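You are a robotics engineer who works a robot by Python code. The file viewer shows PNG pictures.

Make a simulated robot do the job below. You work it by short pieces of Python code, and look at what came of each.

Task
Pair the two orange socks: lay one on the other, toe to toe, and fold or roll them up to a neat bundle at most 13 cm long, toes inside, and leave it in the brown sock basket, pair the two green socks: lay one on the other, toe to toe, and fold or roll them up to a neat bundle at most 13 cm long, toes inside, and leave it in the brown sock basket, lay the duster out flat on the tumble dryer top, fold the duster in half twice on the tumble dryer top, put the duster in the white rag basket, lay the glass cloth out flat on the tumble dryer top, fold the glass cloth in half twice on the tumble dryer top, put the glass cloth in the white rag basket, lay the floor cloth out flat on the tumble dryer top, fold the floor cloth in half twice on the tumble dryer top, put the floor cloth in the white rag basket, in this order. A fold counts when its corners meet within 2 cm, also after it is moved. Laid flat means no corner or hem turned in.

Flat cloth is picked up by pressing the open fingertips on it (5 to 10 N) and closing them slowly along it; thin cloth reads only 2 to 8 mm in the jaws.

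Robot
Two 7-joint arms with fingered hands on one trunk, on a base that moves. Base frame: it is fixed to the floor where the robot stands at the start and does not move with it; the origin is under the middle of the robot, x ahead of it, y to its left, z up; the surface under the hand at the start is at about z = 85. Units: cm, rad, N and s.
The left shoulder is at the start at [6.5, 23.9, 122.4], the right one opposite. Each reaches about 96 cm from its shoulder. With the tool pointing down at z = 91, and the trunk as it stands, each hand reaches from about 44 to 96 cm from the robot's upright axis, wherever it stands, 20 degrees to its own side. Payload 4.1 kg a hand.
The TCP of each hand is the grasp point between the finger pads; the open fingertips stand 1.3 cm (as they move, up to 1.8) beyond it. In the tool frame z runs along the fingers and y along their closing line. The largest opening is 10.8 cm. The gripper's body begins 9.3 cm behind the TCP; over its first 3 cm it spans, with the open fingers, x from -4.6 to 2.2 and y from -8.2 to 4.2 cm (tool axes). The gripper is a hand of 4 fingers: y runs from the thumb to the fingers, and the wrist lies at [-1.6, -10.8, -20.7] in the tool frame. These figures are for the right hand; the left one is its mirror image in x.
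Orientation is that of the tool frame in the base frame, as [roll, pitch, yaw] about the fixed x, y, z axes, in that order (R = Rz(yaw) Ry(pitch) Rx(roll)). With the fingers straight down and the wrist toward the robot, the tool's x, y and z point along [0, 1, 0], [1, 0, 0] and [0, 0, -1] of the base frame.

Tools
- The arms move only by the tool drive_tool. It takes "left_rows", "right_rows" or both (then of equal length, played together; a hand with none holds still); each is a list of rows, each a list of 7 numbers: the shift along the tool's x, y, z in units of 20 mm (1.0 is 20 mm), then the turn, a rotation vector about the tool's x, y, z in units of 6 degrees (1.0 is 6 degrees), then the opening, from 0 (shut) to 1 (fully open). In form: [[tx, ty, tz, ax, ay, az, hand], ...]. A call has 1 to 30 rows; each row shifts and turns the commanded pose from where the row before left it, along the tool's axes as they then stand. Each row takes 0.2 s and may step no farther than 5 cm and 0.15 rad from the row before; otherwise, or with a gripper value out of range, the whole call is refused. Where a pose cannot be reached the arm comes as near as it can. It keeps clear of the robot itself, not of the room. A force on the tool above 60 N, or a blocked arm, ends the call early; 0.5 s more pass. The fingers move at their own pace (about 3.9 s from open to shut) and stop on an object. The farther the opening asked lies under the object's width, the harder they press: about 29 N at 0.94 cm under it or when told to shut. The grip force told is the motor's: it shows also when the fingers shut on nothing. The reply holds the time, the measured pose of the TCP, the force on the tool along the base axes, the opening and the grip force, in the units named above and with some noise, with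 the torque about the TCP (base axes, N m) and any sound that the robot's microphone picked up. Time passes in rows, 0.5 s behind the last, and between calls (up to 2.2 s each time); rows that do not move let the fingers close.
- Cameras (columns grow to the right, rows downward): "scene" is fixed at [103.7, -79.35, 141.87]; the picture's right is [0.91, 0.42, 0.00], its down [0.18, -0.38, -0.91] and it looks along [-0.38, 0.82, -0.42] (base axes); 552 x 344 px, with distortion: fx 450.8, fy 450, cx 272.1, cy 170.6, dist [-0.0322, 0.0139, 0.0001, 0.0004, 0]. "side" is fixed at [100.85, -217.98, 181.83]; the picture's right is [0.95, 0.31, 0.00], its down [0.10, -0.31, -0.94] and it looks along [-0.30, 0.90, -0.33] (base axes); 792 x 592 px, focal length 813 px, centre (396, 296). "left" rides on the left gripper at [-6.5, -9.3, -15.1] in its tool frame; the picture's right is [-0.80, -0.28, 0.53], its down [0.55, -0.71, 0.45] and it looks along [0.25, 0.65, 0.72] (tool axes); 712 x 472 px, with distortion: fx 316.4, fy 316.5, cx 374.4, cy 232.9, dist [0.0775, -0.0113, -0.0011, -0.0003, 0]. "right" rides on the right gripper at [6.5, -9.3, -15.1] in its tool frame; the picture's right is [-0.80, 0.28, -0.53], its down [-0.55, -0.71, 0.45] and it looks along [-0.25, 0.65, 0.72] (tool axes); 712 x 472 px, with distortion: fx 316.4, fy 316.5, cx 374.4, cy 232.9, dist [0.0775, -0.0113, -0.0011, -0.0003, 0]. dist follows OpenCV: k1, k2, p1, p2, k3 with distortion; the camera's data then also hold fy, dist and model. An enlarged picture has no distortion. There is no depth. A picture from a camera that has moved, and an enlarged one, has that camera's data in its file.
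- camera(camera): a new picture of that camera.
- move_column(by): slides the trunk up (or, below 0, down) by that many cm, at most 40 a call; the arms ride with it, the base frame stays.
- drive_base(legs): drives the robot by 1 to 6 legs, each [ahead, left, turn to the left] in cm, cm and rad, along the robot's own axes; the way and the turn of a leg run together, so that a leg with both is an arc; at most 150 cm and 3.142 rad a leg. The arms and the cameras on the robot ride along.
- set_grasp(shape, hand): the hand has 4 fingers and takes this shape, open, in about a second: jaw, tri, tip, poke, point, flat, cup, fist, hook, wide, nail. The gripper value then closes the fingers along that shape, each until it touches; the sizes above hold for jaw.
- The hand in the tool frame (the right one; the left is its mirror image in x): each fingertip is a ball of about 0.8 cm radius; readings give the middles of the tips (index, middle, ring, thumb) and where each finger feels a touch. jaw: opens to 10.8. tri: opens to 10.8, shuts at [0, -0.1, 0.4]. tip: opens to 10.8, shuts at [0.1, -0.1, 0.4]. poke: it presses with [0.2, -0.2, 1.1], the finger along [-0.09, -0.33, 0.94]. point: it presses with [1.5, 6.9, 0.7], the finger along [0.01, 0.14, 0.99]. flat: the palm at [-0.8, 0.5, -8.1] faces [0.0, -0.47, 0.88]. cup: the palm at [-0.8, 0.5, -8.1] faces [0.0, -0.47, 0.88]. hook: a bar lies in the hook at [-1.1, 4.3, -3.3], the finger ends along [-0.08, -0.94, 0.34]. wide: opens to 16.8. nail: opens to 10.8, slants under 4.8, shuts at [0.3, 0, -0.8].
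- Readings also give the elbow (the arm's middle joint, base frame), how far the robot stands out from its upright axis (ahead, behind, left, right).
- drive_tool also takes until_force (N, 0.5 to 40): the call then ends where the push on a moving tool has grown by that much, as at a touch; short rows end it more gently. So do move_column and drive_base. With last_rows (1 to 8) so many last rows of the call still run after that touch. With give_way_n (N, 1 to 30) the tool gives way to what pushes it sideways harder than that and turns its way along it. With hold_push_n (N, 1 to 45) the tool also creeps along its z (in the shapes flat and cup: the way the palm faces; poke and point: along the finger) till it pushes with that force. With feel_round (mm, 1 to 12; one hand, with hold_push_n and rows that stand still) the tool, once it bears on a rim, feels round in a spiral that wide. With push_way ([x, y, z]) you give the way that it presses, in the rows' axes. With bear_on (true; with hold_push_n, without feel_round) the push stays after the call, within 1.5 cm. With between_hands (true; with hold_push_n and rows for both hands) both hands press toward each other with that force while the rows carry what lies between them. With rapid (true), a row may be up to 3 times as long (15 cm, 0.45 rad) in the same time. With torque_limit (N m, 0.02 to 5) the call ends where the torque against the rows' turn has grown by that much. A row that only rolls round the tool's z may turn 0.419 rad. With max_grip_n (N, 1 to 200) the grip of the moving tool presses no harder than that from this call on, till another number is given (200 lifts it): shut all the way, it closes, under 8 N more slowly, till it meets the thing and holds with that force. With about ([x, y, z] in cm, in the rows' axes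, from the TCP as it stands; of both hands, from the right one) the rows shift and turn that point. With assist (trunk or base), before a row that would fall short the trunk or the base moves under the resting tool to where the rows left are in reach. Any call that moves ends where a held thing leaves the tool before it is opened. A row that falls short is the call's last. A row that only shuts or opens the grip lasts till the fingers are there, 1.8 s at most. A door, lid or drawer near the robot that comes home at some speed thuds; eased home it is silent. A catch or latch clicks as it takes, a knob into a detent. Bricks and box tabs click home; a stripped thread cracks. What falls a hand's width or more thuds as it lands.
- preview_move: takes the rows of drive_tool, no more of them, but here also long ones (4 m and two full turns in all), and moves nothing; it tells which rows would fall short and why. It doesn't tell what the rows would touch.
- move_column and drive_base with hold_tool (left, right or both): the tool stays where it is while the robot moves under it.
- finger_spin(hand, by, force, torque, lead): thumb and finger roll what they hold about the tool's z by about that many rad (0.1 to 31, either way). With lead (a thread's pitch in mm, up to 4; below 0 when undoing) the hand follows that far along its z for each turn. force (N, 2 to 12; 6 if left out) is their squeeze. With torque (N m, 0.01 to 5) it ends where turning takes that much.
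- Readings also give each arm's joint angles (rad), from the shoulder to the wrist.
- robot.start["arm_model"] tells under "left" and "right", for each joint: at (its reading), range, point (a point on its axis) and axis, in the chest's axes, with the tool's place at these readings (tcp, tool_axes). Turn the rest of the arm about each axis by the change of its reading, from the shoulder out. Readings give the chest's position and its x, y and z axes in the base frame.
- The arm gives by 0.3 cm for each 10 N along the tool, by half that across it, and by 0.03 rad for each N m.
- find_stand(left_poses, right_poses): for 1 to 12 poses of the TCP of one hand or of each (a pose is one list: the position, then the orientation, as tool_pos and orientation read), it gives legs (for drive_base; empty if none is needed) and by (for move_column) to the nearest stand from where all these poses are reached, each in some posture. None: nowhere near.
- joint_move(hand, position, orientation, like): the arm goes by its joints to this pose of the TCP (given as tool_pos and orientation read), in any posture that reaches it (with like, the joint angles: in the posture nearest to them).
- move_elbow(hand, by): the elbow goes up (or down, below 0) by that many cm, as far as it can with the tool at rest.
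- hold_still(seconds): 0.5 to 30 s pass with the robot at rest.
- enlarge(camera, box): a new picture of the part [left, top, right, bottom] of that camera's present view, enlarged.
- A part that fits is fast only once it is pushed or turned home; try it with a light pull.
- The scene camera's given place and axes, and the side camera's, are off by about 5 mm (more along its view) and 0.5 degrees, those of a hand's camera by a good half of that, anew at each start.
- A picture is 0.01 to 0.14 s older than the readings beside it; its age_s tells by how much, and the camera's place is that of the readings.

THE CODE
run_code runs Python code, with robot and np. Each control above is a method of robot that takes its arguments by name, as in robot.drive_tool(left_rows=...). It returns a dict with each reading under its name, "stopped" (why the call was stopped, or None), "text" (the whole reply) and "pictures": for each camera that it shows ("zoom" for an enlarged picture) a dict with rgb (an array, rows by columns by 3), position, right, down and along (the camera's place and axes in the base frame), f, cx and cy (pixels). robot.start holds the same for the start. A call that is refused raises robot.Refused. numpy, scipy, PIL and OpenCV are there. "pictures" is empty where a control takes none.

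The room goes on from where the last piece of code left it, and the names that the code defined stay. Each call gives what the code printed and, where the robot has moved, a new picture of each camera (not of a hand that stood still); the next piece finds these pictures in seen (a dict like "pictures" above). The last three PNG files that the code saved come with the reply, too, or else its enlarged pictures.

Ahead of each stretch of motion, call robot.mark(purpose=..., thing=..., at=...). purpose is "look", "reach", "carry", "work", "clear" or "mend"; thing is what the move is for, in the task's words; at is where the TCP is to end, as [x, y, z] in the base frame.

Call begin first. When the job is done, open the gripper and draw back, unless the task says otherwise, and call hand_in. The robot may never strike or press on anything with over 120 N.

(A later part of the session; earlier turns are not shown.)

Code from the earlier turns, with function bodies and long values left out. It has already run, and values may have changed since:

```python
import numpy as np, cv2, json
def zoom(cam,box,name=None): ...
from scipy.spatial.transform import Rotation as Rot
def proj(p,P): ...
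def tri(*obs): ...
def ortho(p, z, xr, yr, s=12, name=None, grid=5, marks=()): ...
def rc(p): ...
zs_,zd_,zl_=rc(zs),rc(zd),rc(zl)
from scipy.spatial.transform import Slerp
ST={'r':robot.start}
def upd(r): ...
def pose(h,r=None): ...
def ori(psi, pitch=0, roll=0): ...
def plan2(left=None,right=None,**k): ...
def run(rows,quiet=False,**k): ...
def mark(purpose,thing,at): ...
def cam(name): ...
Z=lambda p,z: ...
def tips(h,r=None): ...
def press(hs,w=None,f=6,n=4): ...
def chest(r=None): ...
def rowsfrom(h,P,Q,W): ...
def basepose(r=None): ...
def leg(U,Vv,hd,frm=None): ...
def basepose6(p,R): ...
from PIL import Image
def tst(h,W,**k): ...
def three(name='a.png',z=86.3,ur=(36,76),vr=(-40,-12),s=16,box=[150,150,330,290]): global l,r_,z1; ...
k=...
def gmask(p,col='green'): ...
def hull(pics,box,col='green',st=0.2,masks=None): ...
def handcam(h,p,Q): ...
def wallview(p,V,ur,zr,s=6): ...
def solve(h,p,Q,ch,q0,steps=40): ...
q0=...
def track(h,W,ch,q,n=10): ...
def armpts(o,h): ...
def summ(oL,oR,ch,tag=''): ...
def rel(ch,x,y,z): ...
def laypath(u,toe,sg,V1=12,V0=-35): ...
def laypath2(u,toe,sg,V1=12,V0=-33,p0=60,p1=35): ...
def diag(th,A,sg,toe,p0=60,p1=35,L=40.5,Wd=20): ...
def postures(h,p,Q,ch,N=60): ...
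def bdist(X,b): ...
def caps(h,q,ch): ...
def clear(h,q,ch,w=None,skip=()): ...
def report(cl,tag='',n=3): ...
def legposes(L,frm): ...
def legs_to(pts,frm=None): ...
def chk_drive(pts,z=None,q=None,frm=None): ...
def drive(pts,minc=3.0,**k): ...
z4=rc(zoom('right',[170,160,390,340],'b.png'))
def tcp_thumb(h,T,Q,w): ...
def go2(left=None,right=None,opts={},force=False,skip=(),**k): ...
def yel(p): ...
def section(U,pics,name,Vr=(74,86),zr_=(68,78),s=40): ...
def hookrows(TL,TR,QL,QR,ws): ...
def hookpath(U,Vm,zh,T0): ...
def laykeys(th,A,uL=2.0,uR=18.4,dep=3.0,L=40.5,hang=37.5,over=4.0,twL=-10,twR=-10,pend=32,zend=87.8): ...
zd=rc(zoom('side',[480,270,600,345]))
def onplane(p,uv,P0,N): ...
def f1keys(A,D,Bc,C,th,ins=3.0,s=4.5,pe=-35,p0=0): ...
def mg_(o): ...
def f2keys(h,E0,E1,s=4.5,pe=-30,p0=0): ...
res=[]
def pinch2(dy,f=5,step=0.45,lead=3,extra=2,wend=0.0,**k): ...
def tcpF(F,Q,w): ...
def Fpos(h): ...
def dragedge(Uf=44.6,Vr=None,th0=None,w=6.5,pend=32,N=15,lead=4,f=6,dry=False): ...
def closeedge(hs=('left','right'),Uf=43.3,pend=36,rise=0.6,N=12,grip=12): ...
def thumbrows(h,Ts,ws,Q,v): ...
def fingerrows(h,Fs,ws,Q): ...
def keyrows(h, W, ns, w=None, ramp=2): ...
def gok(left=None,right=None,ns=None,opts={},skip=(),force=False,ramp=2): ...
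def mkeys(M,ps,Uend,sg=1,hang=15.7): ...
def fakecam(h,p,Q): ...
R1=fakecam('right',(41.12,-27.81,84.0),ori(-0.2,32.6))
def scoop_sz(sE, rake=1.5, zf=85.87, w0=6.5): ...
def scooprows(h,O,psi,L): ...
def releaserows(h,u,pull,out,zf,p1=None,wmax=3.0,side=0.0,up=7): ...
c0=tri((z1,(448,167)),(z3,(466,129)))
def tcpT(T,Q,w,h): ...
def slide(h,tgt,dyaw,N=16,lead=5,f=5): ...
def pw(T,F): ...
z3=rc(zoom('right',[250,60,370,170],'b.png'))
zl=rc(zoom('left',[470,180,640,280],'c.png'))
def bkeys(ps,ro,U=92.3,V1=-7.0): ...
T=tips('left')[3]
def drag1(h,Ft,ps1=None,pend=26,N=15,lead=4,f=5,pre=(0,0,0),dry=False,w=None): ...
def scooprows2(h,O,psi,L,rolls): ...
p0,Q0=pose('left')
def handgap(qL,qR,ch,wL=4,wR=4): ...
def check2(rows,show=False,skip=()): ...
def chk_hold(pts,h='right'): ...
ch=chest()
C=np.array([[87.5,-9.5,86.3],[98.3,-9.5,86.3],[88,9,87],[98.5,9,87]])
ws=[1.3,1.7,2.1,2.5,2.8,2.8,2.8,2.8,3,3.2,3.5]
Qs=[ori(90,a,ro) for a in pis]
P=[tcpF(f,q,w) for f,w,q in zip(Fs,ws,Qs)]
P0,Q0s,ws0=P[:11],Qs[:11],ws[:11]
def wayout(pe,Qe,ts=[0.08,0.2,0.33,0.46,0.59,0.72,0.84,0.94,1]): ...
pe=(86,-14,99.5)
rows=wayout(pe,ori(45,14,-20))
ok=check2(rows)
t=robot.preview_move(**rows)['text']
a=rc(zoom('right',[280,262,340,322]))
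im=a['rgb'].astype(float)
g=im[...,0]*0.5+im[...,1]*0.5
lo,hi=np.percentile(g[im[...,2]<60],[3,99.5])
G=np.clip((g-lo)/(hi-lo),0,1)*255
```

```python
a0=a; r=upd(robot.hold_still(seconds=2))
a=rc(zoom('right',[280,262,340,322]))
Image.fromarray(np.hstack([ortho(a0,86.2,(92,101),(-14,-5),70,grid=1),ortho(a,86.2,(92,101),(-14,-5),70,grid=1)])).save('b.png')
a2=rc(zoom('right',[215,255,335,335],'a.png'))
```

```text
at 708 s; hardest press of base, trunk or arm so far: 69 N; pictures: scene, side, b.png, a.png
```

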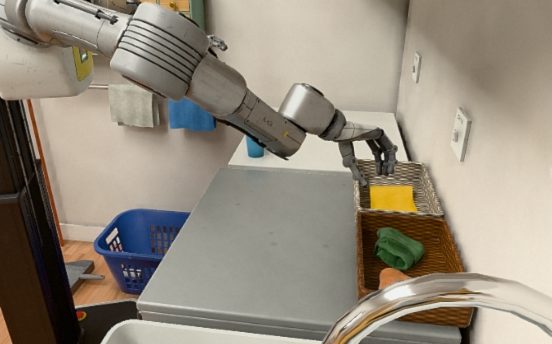

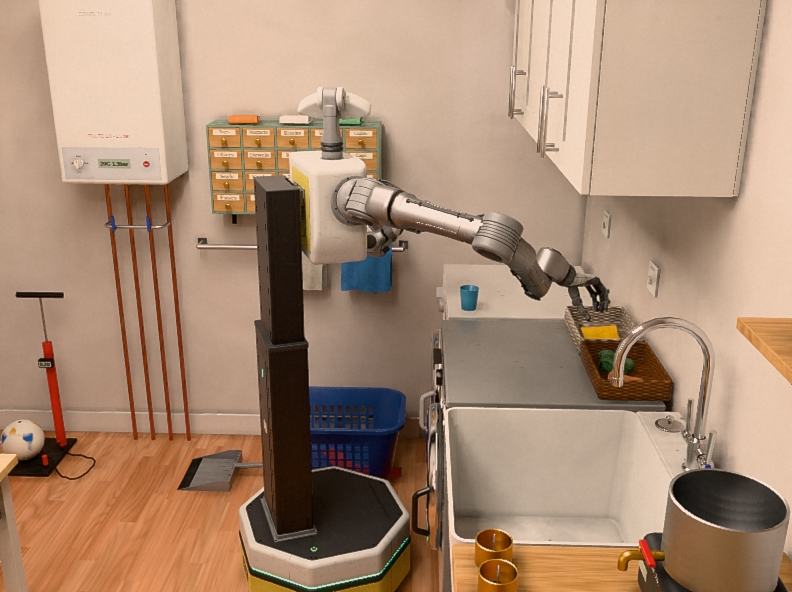

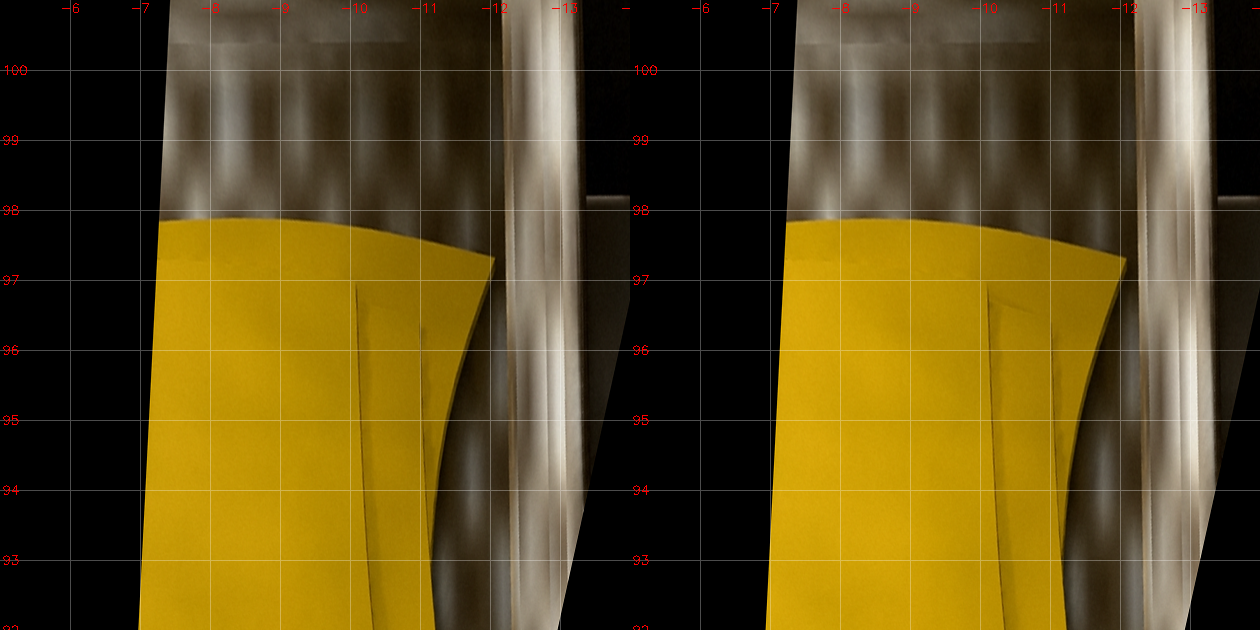

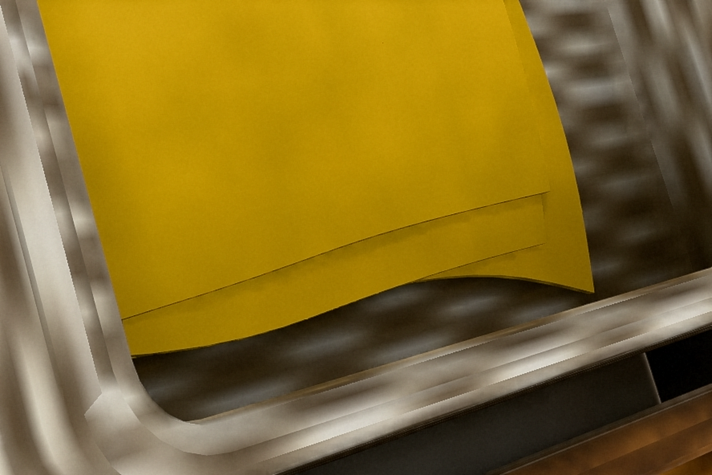

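```python
A1=a; c1=np.array(a['position']); print(c1)
import matplotlib.path as mpath
HAND=mpath.Path([(345,250),(385,180),(455,135),(520,135),(712,200),(712,472),(640,472),(530,340),(465,385),(395,410),(330,385),(325,330),(385,300)])
T=np.array([[97.3,-12,86],[96.5,-10,86.6],[93,-11,86.3],[97.5,-6,86.3]]); ch=chest(); q0=ST['r']['right_joint angles']; p0,Q0=pose('right'); c0=cam('right')
loc=Q0.T@(c0['position']-p0); axs={k:Q0.T@c0[k] for k in ('right','down','along')}
def fk_cam(p,Q):
    o=dict(c0); o['position']=np.array(p)+Q@loc
    for k in axs: o[k]=Q@axs[k]
    return o
res=[]
for U in (84,88,92):
  for V in (-14,-10,-6,-2):
    for z in (96,100):
      for ps in (0,15,30,50,70):
        for pi in (0,12,25):
          for rr in (-20,0,15):
            Q=ori(ps,pi,rr); fc=fk_cam((U,V,z),Q); uv=proj(fc,T); c=fc['position']
            if HAND.contains_points(uv,radius=10).any() or (uv<15).any() or (uv[:,1]>455).any(): continue
            t=(91.2-86)/(c[2]-86); X=T[0]+(c-T[0])*t
            if X[1]<-12.9 or X[0]<85: continue
            v1=c1-T[0];v2=c-T[0]; ang=np.degrees(np.arccos(v1@v2/np.linalg.norm(v1)/np.linalg.norm(v2)))
            if ang>20: res.append((np.linalg.norm(np.array([U,V,z])-p0)+0.2*np.degrees(Rot.from_matrix(Q0.T@Q).magnitude()),ang,(U,V,z),ps,pi,rr))
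res.sort(key=lambda x:x[0]); print(len(res)); k=0
for x in res[:150]:
    o=track('right',[(x[2],ori(*x[3:]))],ch,q0,n=6); m=mg_(o); cl=min(min(clear('right',y[0],ch).values()) for y in o[2::3])
    if m[0]<0.05 and m[1]>0.15 and cl>3: print(np.round(x[:2],1),x[2:],np.round(m,2),round(cl,1),fk_cam(x[2],ori(*x[3:]))['position'].round(0)); k+=1
    if k>10: break
```

```text
[ 69.31 -14.44 108.72]
Traceback (most recent call last):
  File "code269", line 2, in <module>
    import matplotlib.path as mpath
ModuleNotFoundError: No module named 'matplotlib'
at 708 s; hardest press of base, trunk or arm so far: 69 N; pictures: none, as the robot has not moved
```

```python
HAND=np.array([(345,250),(385,180),(455,135),(520,135),(712,200),(712,472),(640,472),(530,340),(465,385),(395,410),(330,385),(325,330),(385,300)],np.float32)
def hidden(uv): return any(cv2.pointPolygonTest(HAND,(float(x),float(y)),True)>-6 for x,y in uv)
T=np.array([[97.3,-12,86],[96.5,-10,86.6],[93,-11,86.3],[97.5,-6,86.3]]); ch=chest(); q0=ST['r']['right_joint angles']; p0,Q0=pose('right'); c0=cam('right')
loc=Q0.T@(c0['position']-p0); axs={k:Q0.T@c0[k] for k in ('right','down','along')}
def fk_cam(p,Q):
    o=dict(c0); o['position']=np.array(p)+Q@loc
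    for k in axs: o[k]=Q@axs[k]
    return o
res=[]
for U in (84,88,92):
  for V in (-14,-10,-6,-2):
    for z in (96,100):
      for ps in (0,15,30,50,70):
        for pi in (0,12,25):
          for rr in (-20,0,15):
            Q=ori(ps,pi,rr); fc=fk_cam((U,V,z),Q); uv=proj(fc,T); c=fc['position']
            if hidden(uv) or (uv<15).any() or (uv[:,1]>455).any(): continue
            t=(91.2-86)/(c[2]-86); X=T[0]+(c-T[0])*t
            if X[1]<-12.9 or X[0]<85: continue
            v1=c1-T[0];v2=c-T[0]; ang=np.degrees(np.arccos(v1@v2/np.linalg.norm(v1)/np.linalg.norm(v2)))
            if ang>17: res.append((np.linalg.norm(np.array([U,V,z])-p0)+0.2*np.degrees(Rot.from_matrix(Q0.T@Q).magnitude()),ang,(U,V,z),ps,pi,rr))
res.sort(key=lambda x:x[0]); print(len(res)); k=0
for x in res[:150]:
    o=track('right',[(x[2],ori(*x[3:]))],ch,q0,n=6); m=mg_(o); cl=min(min(clear('right',y[0],ch).values()) for y in o[2::3])
    if m[0]<0.05 and m[1]>0.15 and cl>3: print(np.round(x[:2],1),x[2:],np.round(m,2),round(cl,1),fk_cam(x[2],ori(*x[3:]))['position'].round(0)); k+=1
    if k>10: break
```

```text
137
[ 8.7 18.1] ((88, -10, 100), 30, 0, -20) [0.   0.77 3.  ] 4.2 [ 74.  -5. 112.]
[ 8.9 18.9] ((88, -14, 100), 15, 0, -20) [0.   0.78 4.  ] 5.0 [ 76.  -5. 112.]
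[ 9.6 17.9] ((88, -14, 100), 15, 0, 0) [0.  0.8 4. ] 5.2 [ 77. -10. 115.]
[ 9.8 17.1] ((88, -10, 96), 30, 0, -20) [0.   0.77 3.  ] 6.7 [ 74.  -5. 108.]
[10.4 17.5] ((92, -14, 100), 30, 0, -20) [0.   0.72 3.  ] 3.5 [ 78.  -9. 112.]
[10.4 17.4] ((92, -10, 100), 30, 12, -20) [0.   0.82 4.  ] 4.5 [ 76.  -6. 110.]
[10.4 19.2] ((84, -10, 100), 15, 12, -20) [0.   0.72 4.  ] 9.2 [ 70.  -2. 110.]
[10.6 21.4] ((88, -10, 100), 15, 12, -20) [0.   0.79 4.  ] 7.9 [ 74.  -2. 110.]
[10.7 17.4] ((88, -14, 96), 15, 0, -20) [0.   0.79 4.  ] 6.8 [ 76.  -5. 108.]
[10.8 18.9] ((84, -10, 100), 15, 25, -20) [0.   0.67 6.  ] 11.8 [ 68.  -3. 107.]
[10.9 19.9] ((88, -10, 100), 15, 25, -20) [0.   0.78 6.  ] 9.3 [ 72.  -3. 107.]
at 708 s; hardest press of base, trunk or arm so far: 69 N; pictures: none, as the robot has not moved
```

```python
mark('look','duster',(89,-10,99))
r=go2(right=[((89,-10,99),ori(18,10,-20),3.8)])
c=cam('right'); uv=proj(c,[[96.5,-10.5,86.3]])[0]; print(uv,c['position'])
A2=rc(zoom('right',[int(uv[0]-45),int(uv[1]-35),int(uv[0]+45),int(uv[1]+25)],'a.png'))
Image.fromarray(np.hstack([ortho(A1,86.2,(92,101),(-14,-5),70,grid=1),ortho(A2,86.2,(92,101),(-14,-5),70,grid=1)])).save('b.png')
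```

```text
chk right n 6 margin 0.79(j4) err 0.00 elb [ 59. -37. 129.] q [ 1.21  0.96 -1.65  1.59  0.43 -1.07  1.43]
  clear right wallU 7.0, cupboard 8.6, baskets 13.2
  hands apart 48.5 (row 5)
right p [89.05 -9.98 99.05] psi 17.9 z [ 0.25 -0.28 -0.93] w 3.7 gf 0.2 F [ 2.97 -2.39 -3.7 ] elb [ 59. -37. 130.] q [ 1.22  0.97 -1.66  1.59  0.44 -1.07  1.43]
[293.64 289.05] [ 74.88  -2.64 109.31]
at 710 s; hardest press of base, trunk or arm so far: 69 N; pictures: scene, right, side, a.png, b.png
```

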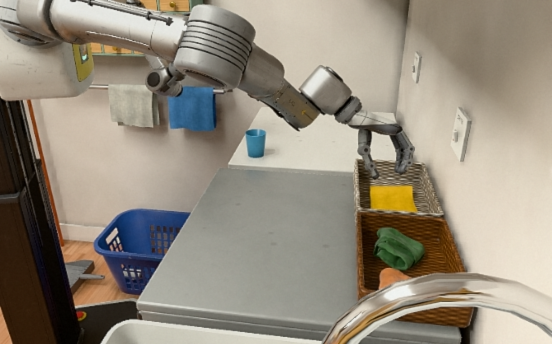

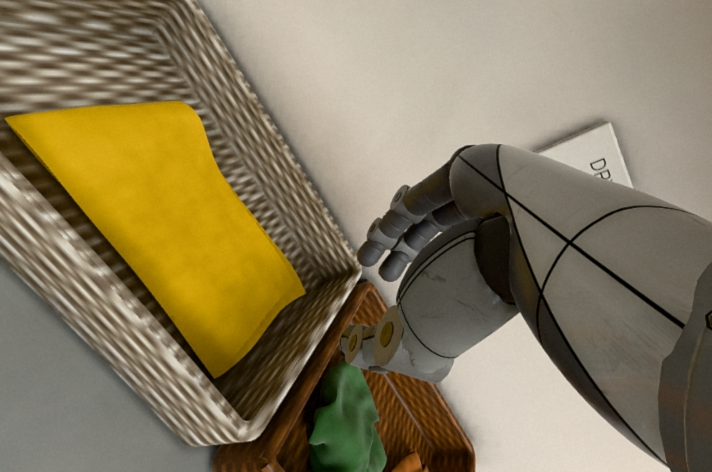

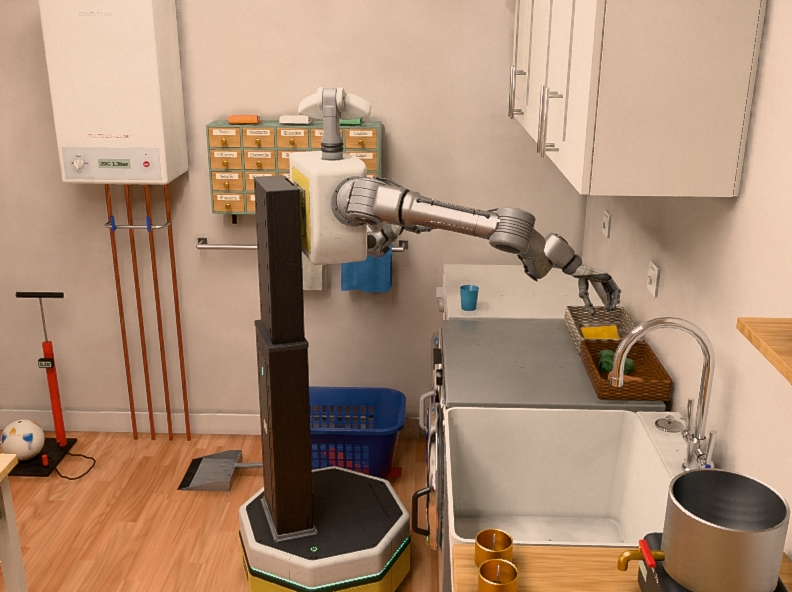

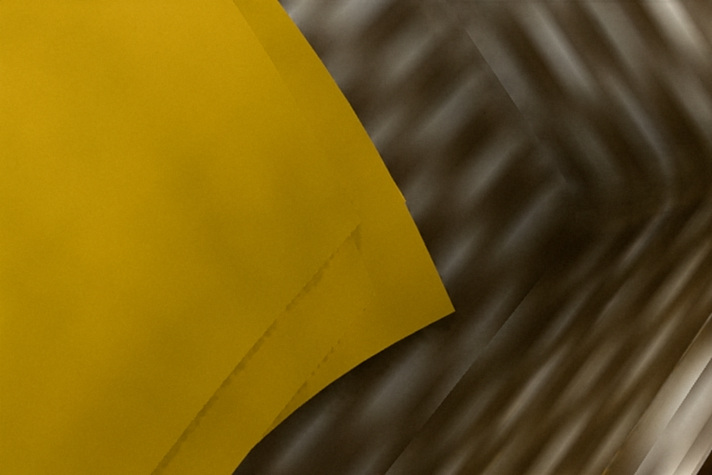

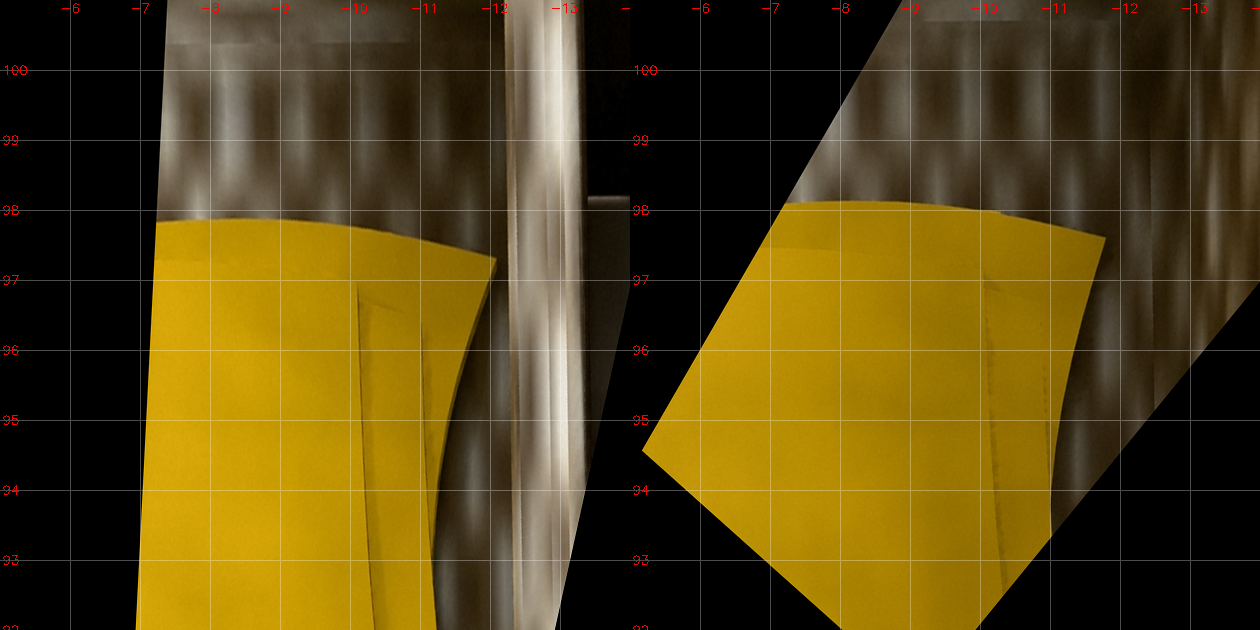

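```python
for n,u1,u2 in (('L1',(343,195),(360,226)),('L3',(403,329),(455,311))): print(n,*tri((A1,u1),(A2,u2)))
REF=cam('right'); Image.fromarray(ortho(REF,86.1,(82,103),(-15,12),28,grid=2)).save('a.png')
Q=ori(22,2,-8); w=3.7; F=np.array([94.3,-4.6,87.3]); p=tcpF(F,Q,w)
rows=plan2(right=[(Z(p+[-0.5,-0.3,0],93),Q,w),(p,Q,w)],rad=3); check2(rows); print(robot.preview_move(**rows)['text'][:400])
```

```text
L1 [ 97.04 -10.07  86.17] [0.05, 0.05]
L3 [ 98.08 -12.    85.65] [0.05, 0.05]
 chk right n 6 margin 0.90(j3) err 0.00 elb [ 59. -31. 123.] q [ 1.13  0.74 -1.66  1.14  0.67 -0.64  1.24]
  clear right baskets 2.4, wallU 3.2, cupboard 8.7
  hands apart 49.0 (row 0)
every row is in reach
right fingertips at the last pose, as now bent (base frame): [[91.7, 21.6, 87.2], [92.8, 20.1, 87.5], [93.8, 18.8, 88.1], [88.0, 17.5, 87.2]]
at 710 s; hardest press of base, trunk or arm so far: 69 N; pictures: scene, side, a.png
```

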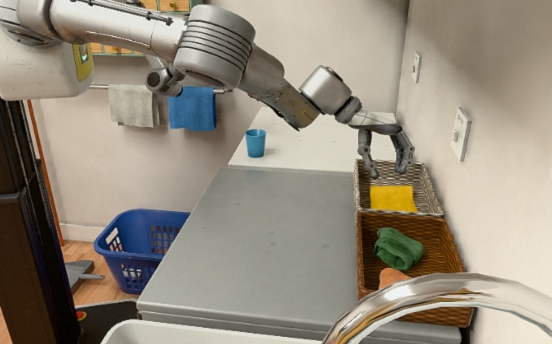

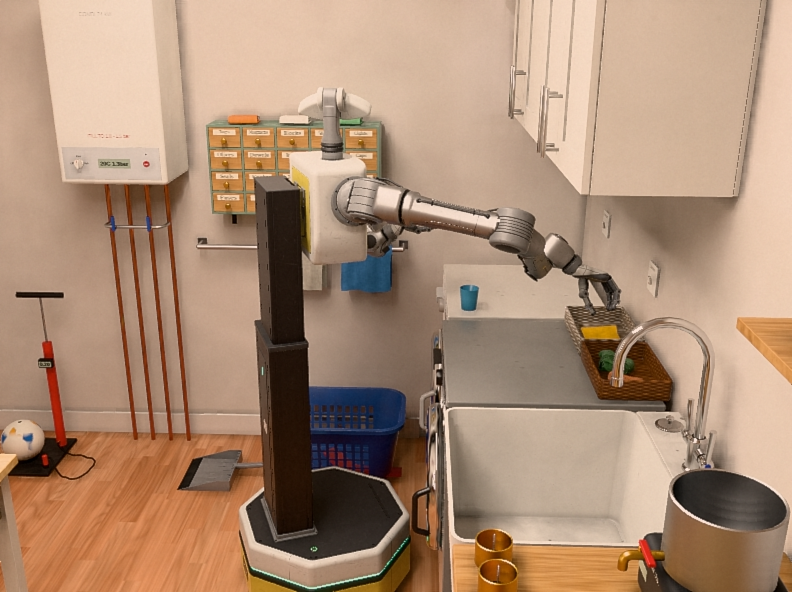

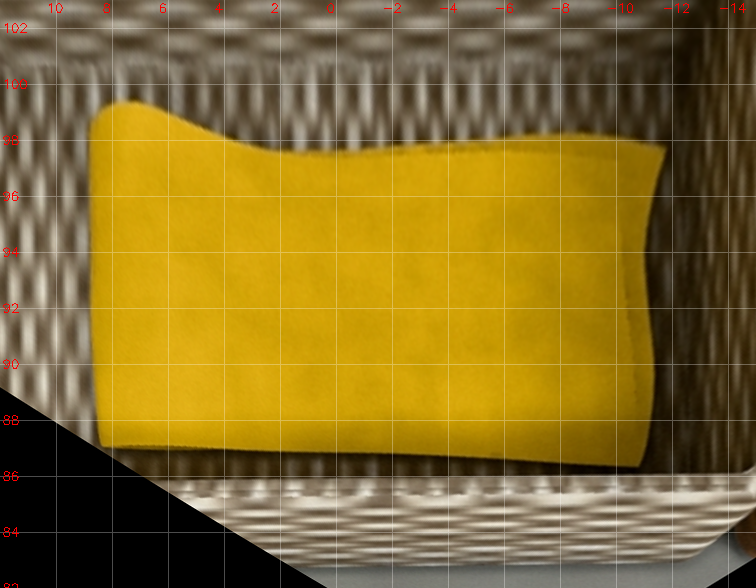

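```python
Q=ori(22,-3,-3); w=3.7; F=np.array([94.0,-4.8,87.15]); p=tcpF(F,Q,w)
mark('mend','duster',p)
r=go2(right=[(Z(p+[-0.5,-0.3,0],93),Q,w),(p,Q,w)],rad=3)
if r and not r['stopped']:
    print(tips('right')); r=press(['right'],f=2.5,n=3); print(tips('right'))
    B0=cam('right')
    if not r['stopped']:
        p,Q=pose('right'); d=np.array([0.6,-0.8,0])
        r=run(rowsfrom('right',[p+d*t for t in (0.25,0.5,0.75,1)],Q,[w]*4)); print(tips('right'))
        B1=cam('right')
        Image.fromarray(np.hstack([ortho(x,86.1,(82,103),(-15,12),26,grid=2) for x in (B0,B1)])).save('a.png')
        b=rc(zoom('scene',[340,140,460,230],'b.png'))
```

```text
chk right n 7 margin 0.90(j3) err 0.00 elb [ 59. -30. 124.] q [ 1.16  0.74 -1.66  1.1   0.94 -0.6   1.06]
  clear right baskets 2.5, wallU 2.9, cupboard 8.5
  hands apart 49.0 (row 0)
right p [91.69 -5.81 87.68] psi 22.0 z [-0.03 -0.07 -1.  ] w 3.7 gf 0.1 F [ 0.99 -0.9  -2.6 ] elb [ 59. -30. 124.] q [ 1.16  0.74 -1.67  1.1   0.95 -0.59  1.06]
[[93.81 -4.12 87.12]
 [94.48 -5.79 87.19]
 [95.33 -7.37 87.72]
 [89.27 -6.94 87.47]]
right p [91.69 -5.82 87.32] psi 22.0 z [-0.02 -0.07 -1.  ] w 3.58 gf 0.0 F [ 1.88 -1.46  3.6 ] elb [ 59. -30. 124.] q [ 1.15  0.73 -1.67  1.08  0.94 -0.58  1.06]
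[[93.72 -4.26 86.69]
 [94.48 -5.8  86.84]
 [95.32 -7.38 87.37]
 [89.26 -6.95 87.1 ]]
right p [92.25 -6.49 87.32] psi 22.1 z [-0.02 -0.06 -1.  ] w 3.64 gf 0.1 F [-1.7   0.99  0.3 ] elb [ 59. -30. 124.] q [ 1.15  0.73 -1.67  1.06  0.97 -0.57  1.03]
[[94.42 -4.69 86.77]
 [95.04 -6.46 86.84]
 [95.89 -8.04 87.37]
 [89.83 -7.62 87.1 ]]
at 715 s; hardest press of base, trunk or arm so far: 69 N; pictures: scene, right, side, a.png, b.png
```

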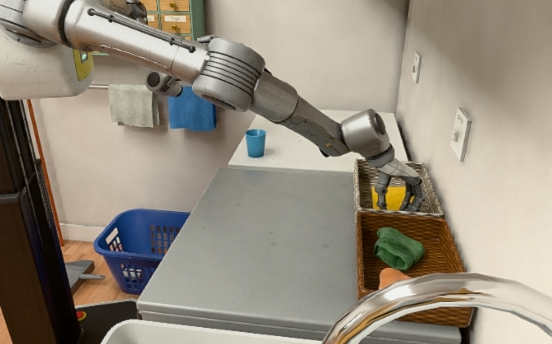

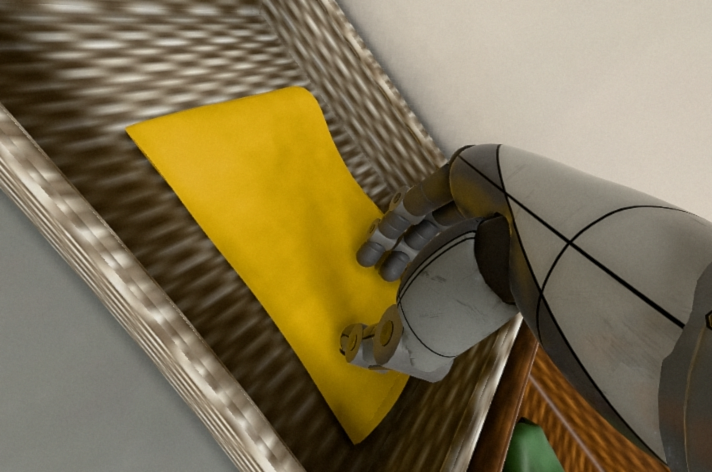

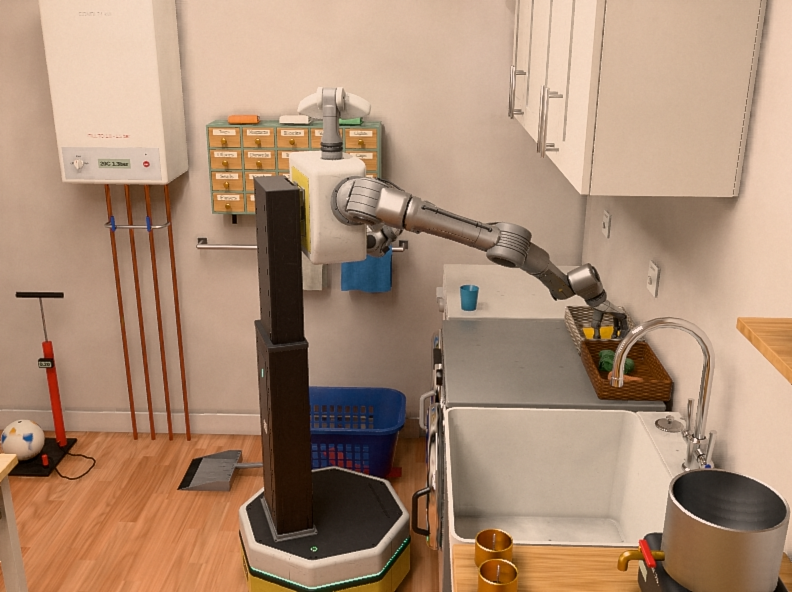

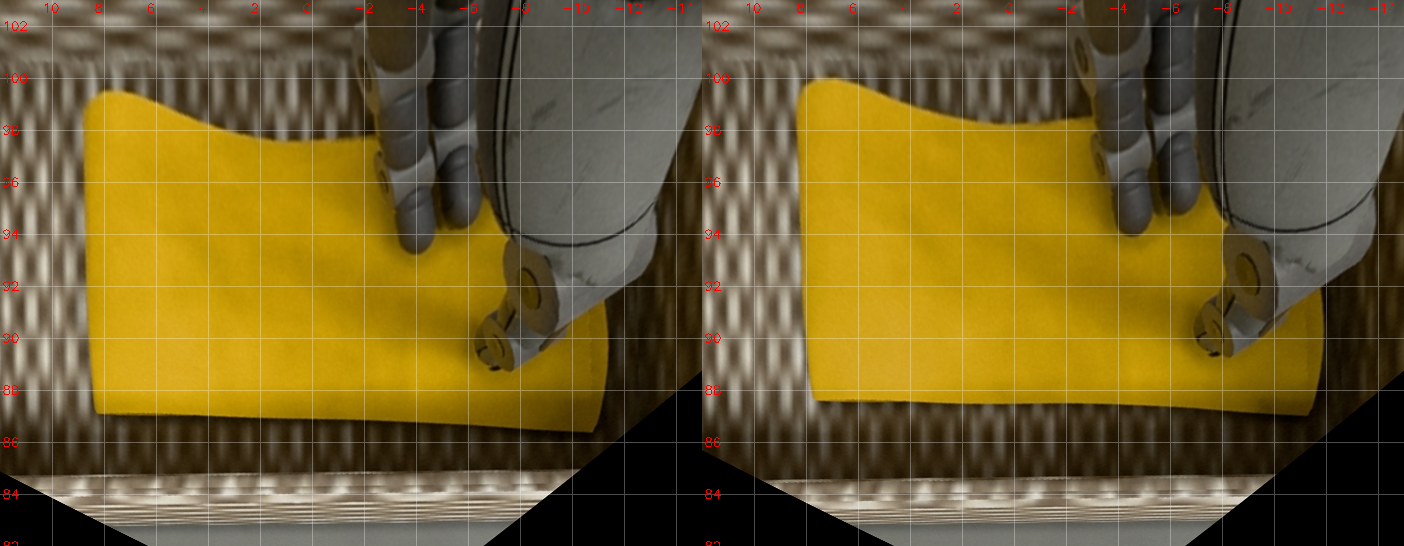

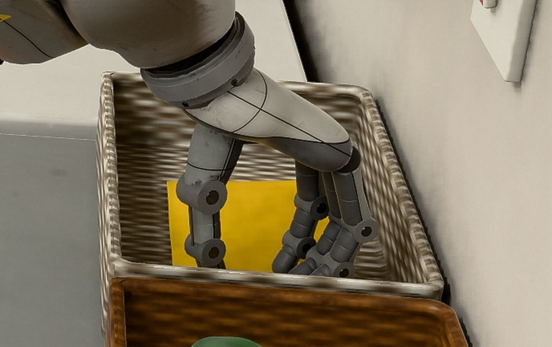

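```python
p,Q=pose('right'); d=np.array([0.15,-1.05,0])
P=[p+d*t for t in (0.2,0.45,0.7,0.9,1,1)]; Qs=[Q]*6; pe=np.array([90,-10.5,98]); Qe=ori(18,10,-20); sl=Slerp([0,1],Rot.from_matrix([Q,Qe])); p1=P[-1]
for t,z in ((0,0.6),(0.03,2.2),(0.2,4.8),(0.5,7.4),(0.8,9.5),(1,pe[2]-p1[2])):
    P.append(Z(p1+(pe-p1)*t,p1[2]+z)); Qs.append(sl(t).as_matrix())
rows=rowsfrom('right',P,Qs,[3.7]*len(P))
if check2(rows):
    mark('mend','duster',pe); r=run(rows)
    c=cam('right'); uv=proj(c,[[97.3,-11.7,86.3]])[0]
    A3=rc(zoom('right',[int(uv[0]-45),int(uv[1]-35),int(uv[0]+45),int(uv[1]+25)],'a.png'))
    Image.fromarray(np.hstack([ortho(A2,86.2,(92,101),(-14,-5),70,grid=1),ortho(A3,86.2,(93,102),(-15,-6),70,grid=1)])).save('b.png')
```

```text
chk right n 12 margin 0.90(j3) err 0.00 elb [ 59. -37. 129.] q [ 1.21  0.95 -1.67  1.54  0.43 -1.02  1.43]
  clear right wallU 2.1, baskets 2.2, machines 8.7
  hands apart 49.5 (row 11)
right p [ 89.93 -10.62  97.83] psi 17.9 z [ 0.26 -0.27 -0.93] w 3.68 gf 0.1 F [ 1.    0.24 -3.4 ] elb [ 58. -37. 129.] q [ 1.19  0.95 -1.65  1.54  0.42 -1.03  1.42]
at 718 s; hardest press of base, trunk or arm so far: 69 N; pictures: scene, right, side, a.png, b.png
```

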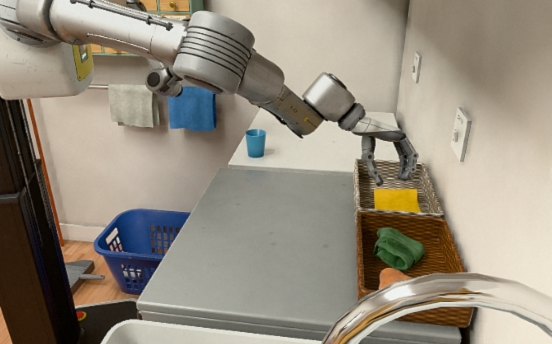

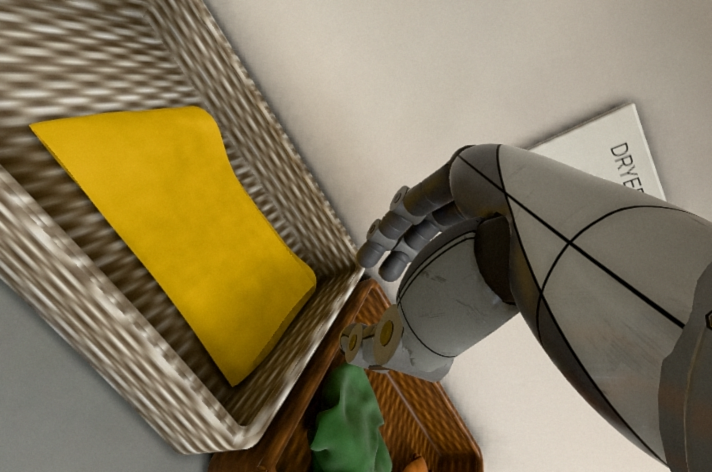

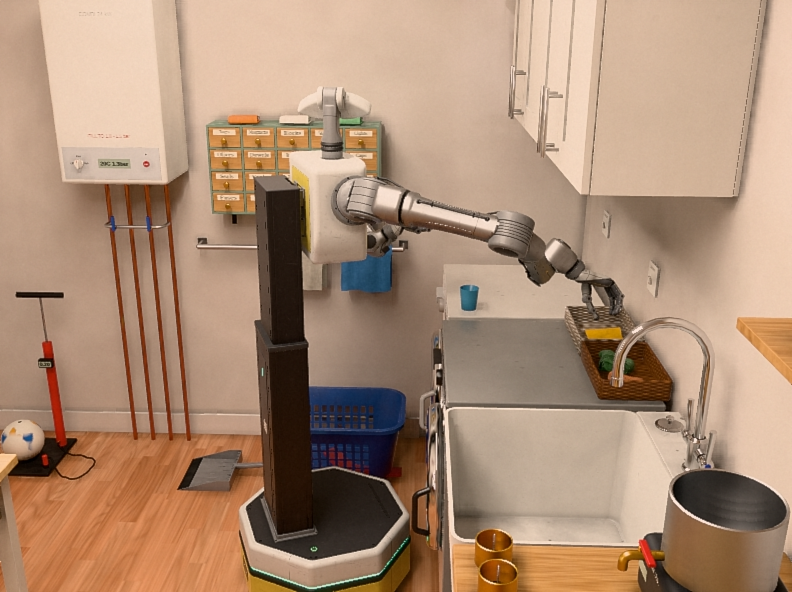

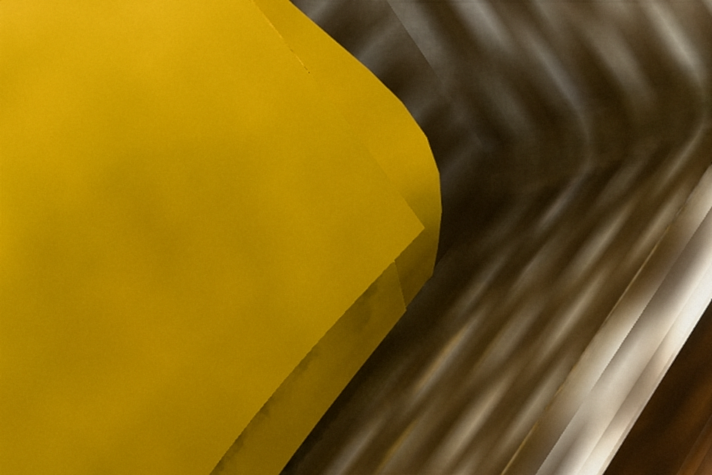

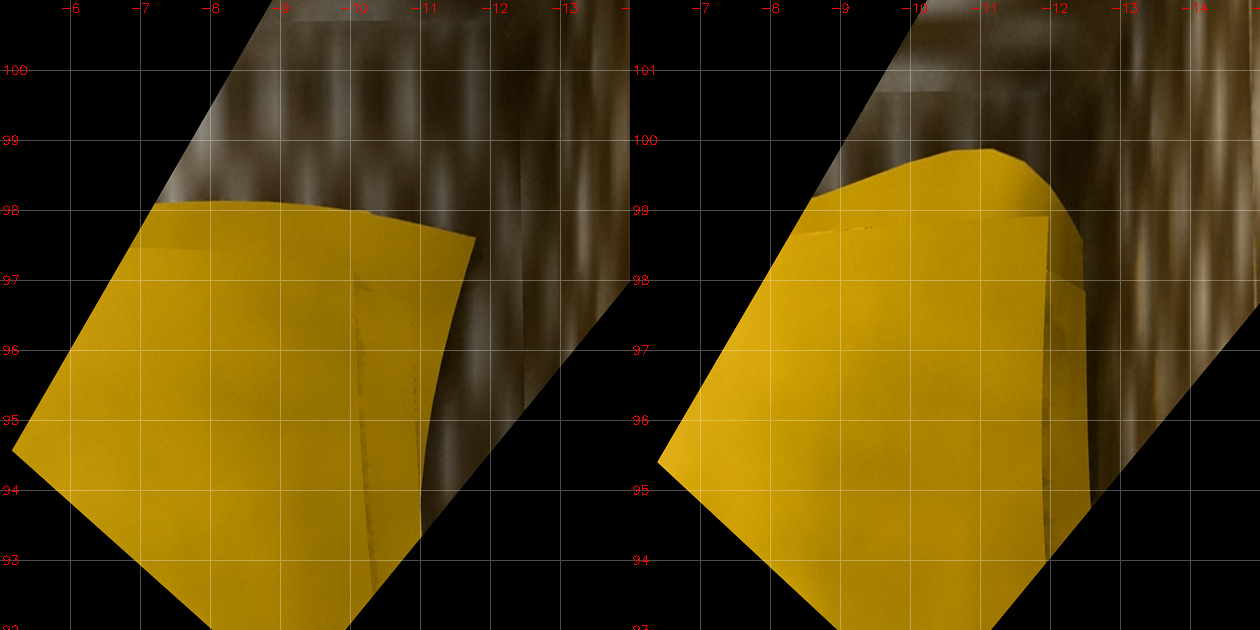

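```python
pics=[]
for k,v in list(globals().items()):
    if isinstance(v,dict) and 'rgb' in v: pics.append((k,v))
    elif isinstance(v,dict):
        for k2,v2 in v.items():
            if isinstance(v2,dict) and 'rgb' in v2: pics.append((k+'.'+str(k2),v2))
T=[]
for k,v in pics:
    im=cv2.resize(np.ascontiguousarray(v['rgb']),(260,172)); cv2.putText(im,k,(4,16),0,.6,(255,0,0),2); T.append(im)
while len(T)%6: T.append(np.zeros_like(T[0]))
Image.fromarray(np.vstack([np.hstack(T[i:i+6]) for i in range(0,len(T),6)])).save('a.png'); print(len(pics))
import os; print([f for f in os.listdir('.') if f.endswith('png')])
```

```text
56
['a.png', 'c.png', 'b.png']
at 718 s; hardest press of base, trunk or arm so far: 69 N; pictures: a.png
```

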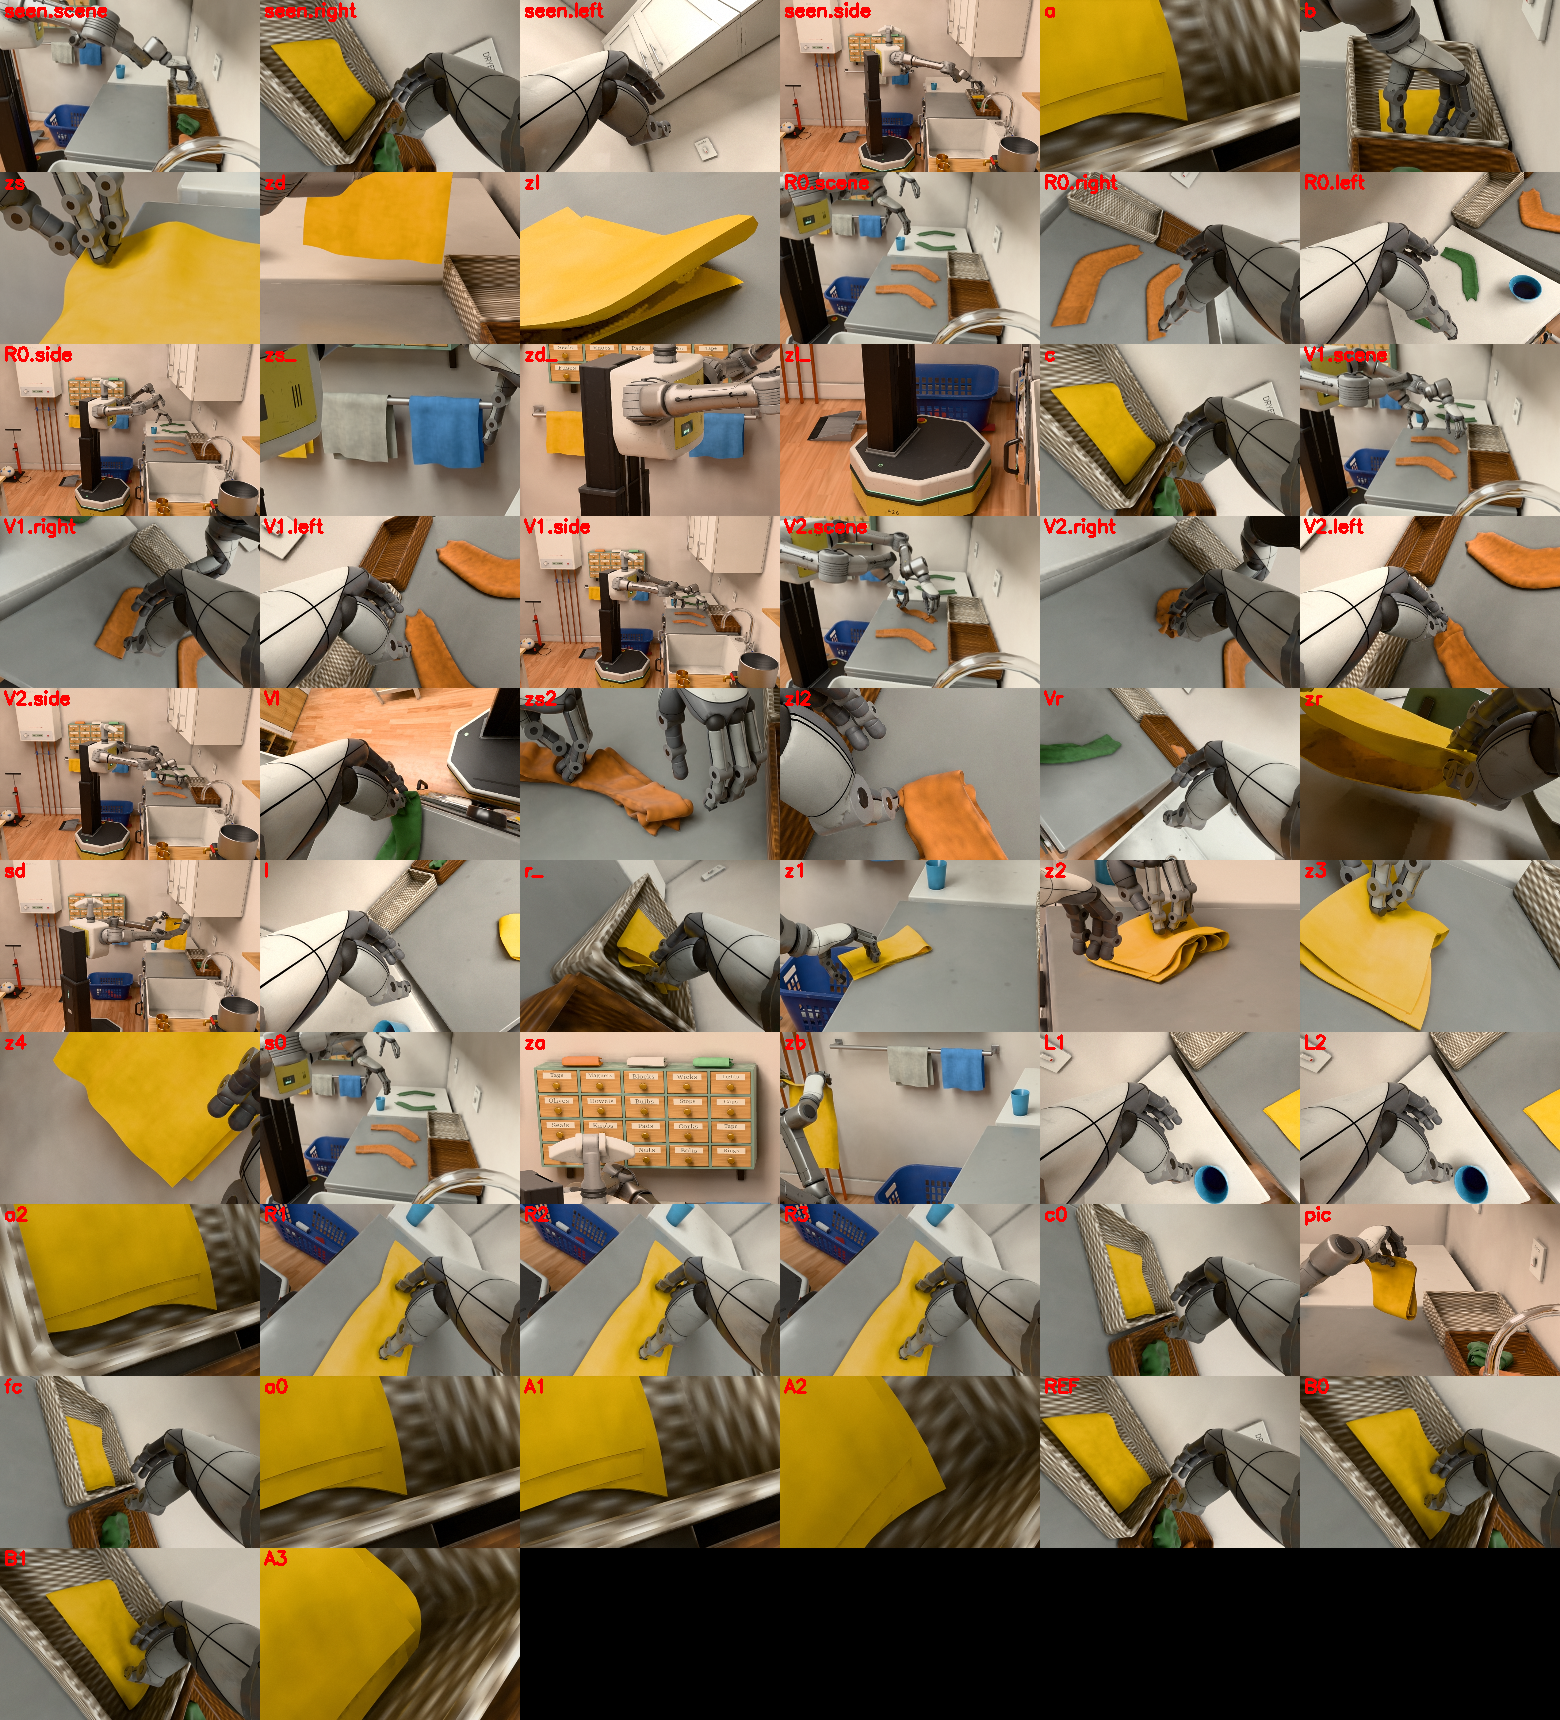

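```python
f=lambda v: cv2.resize(np.ascontiguousarray(v['rgb']),(780,520))
Image.fromarray(np.vstack([np.hstack([f(zd),f(z3)]),np.hstack([f(z4),f(zl)]),np.hstack([f(zs_),f(R1)])])).save('a.png')
```

```text
at 718 s; hardest press of base, trunk or arm so far: 69 N; pictures: a.png
```

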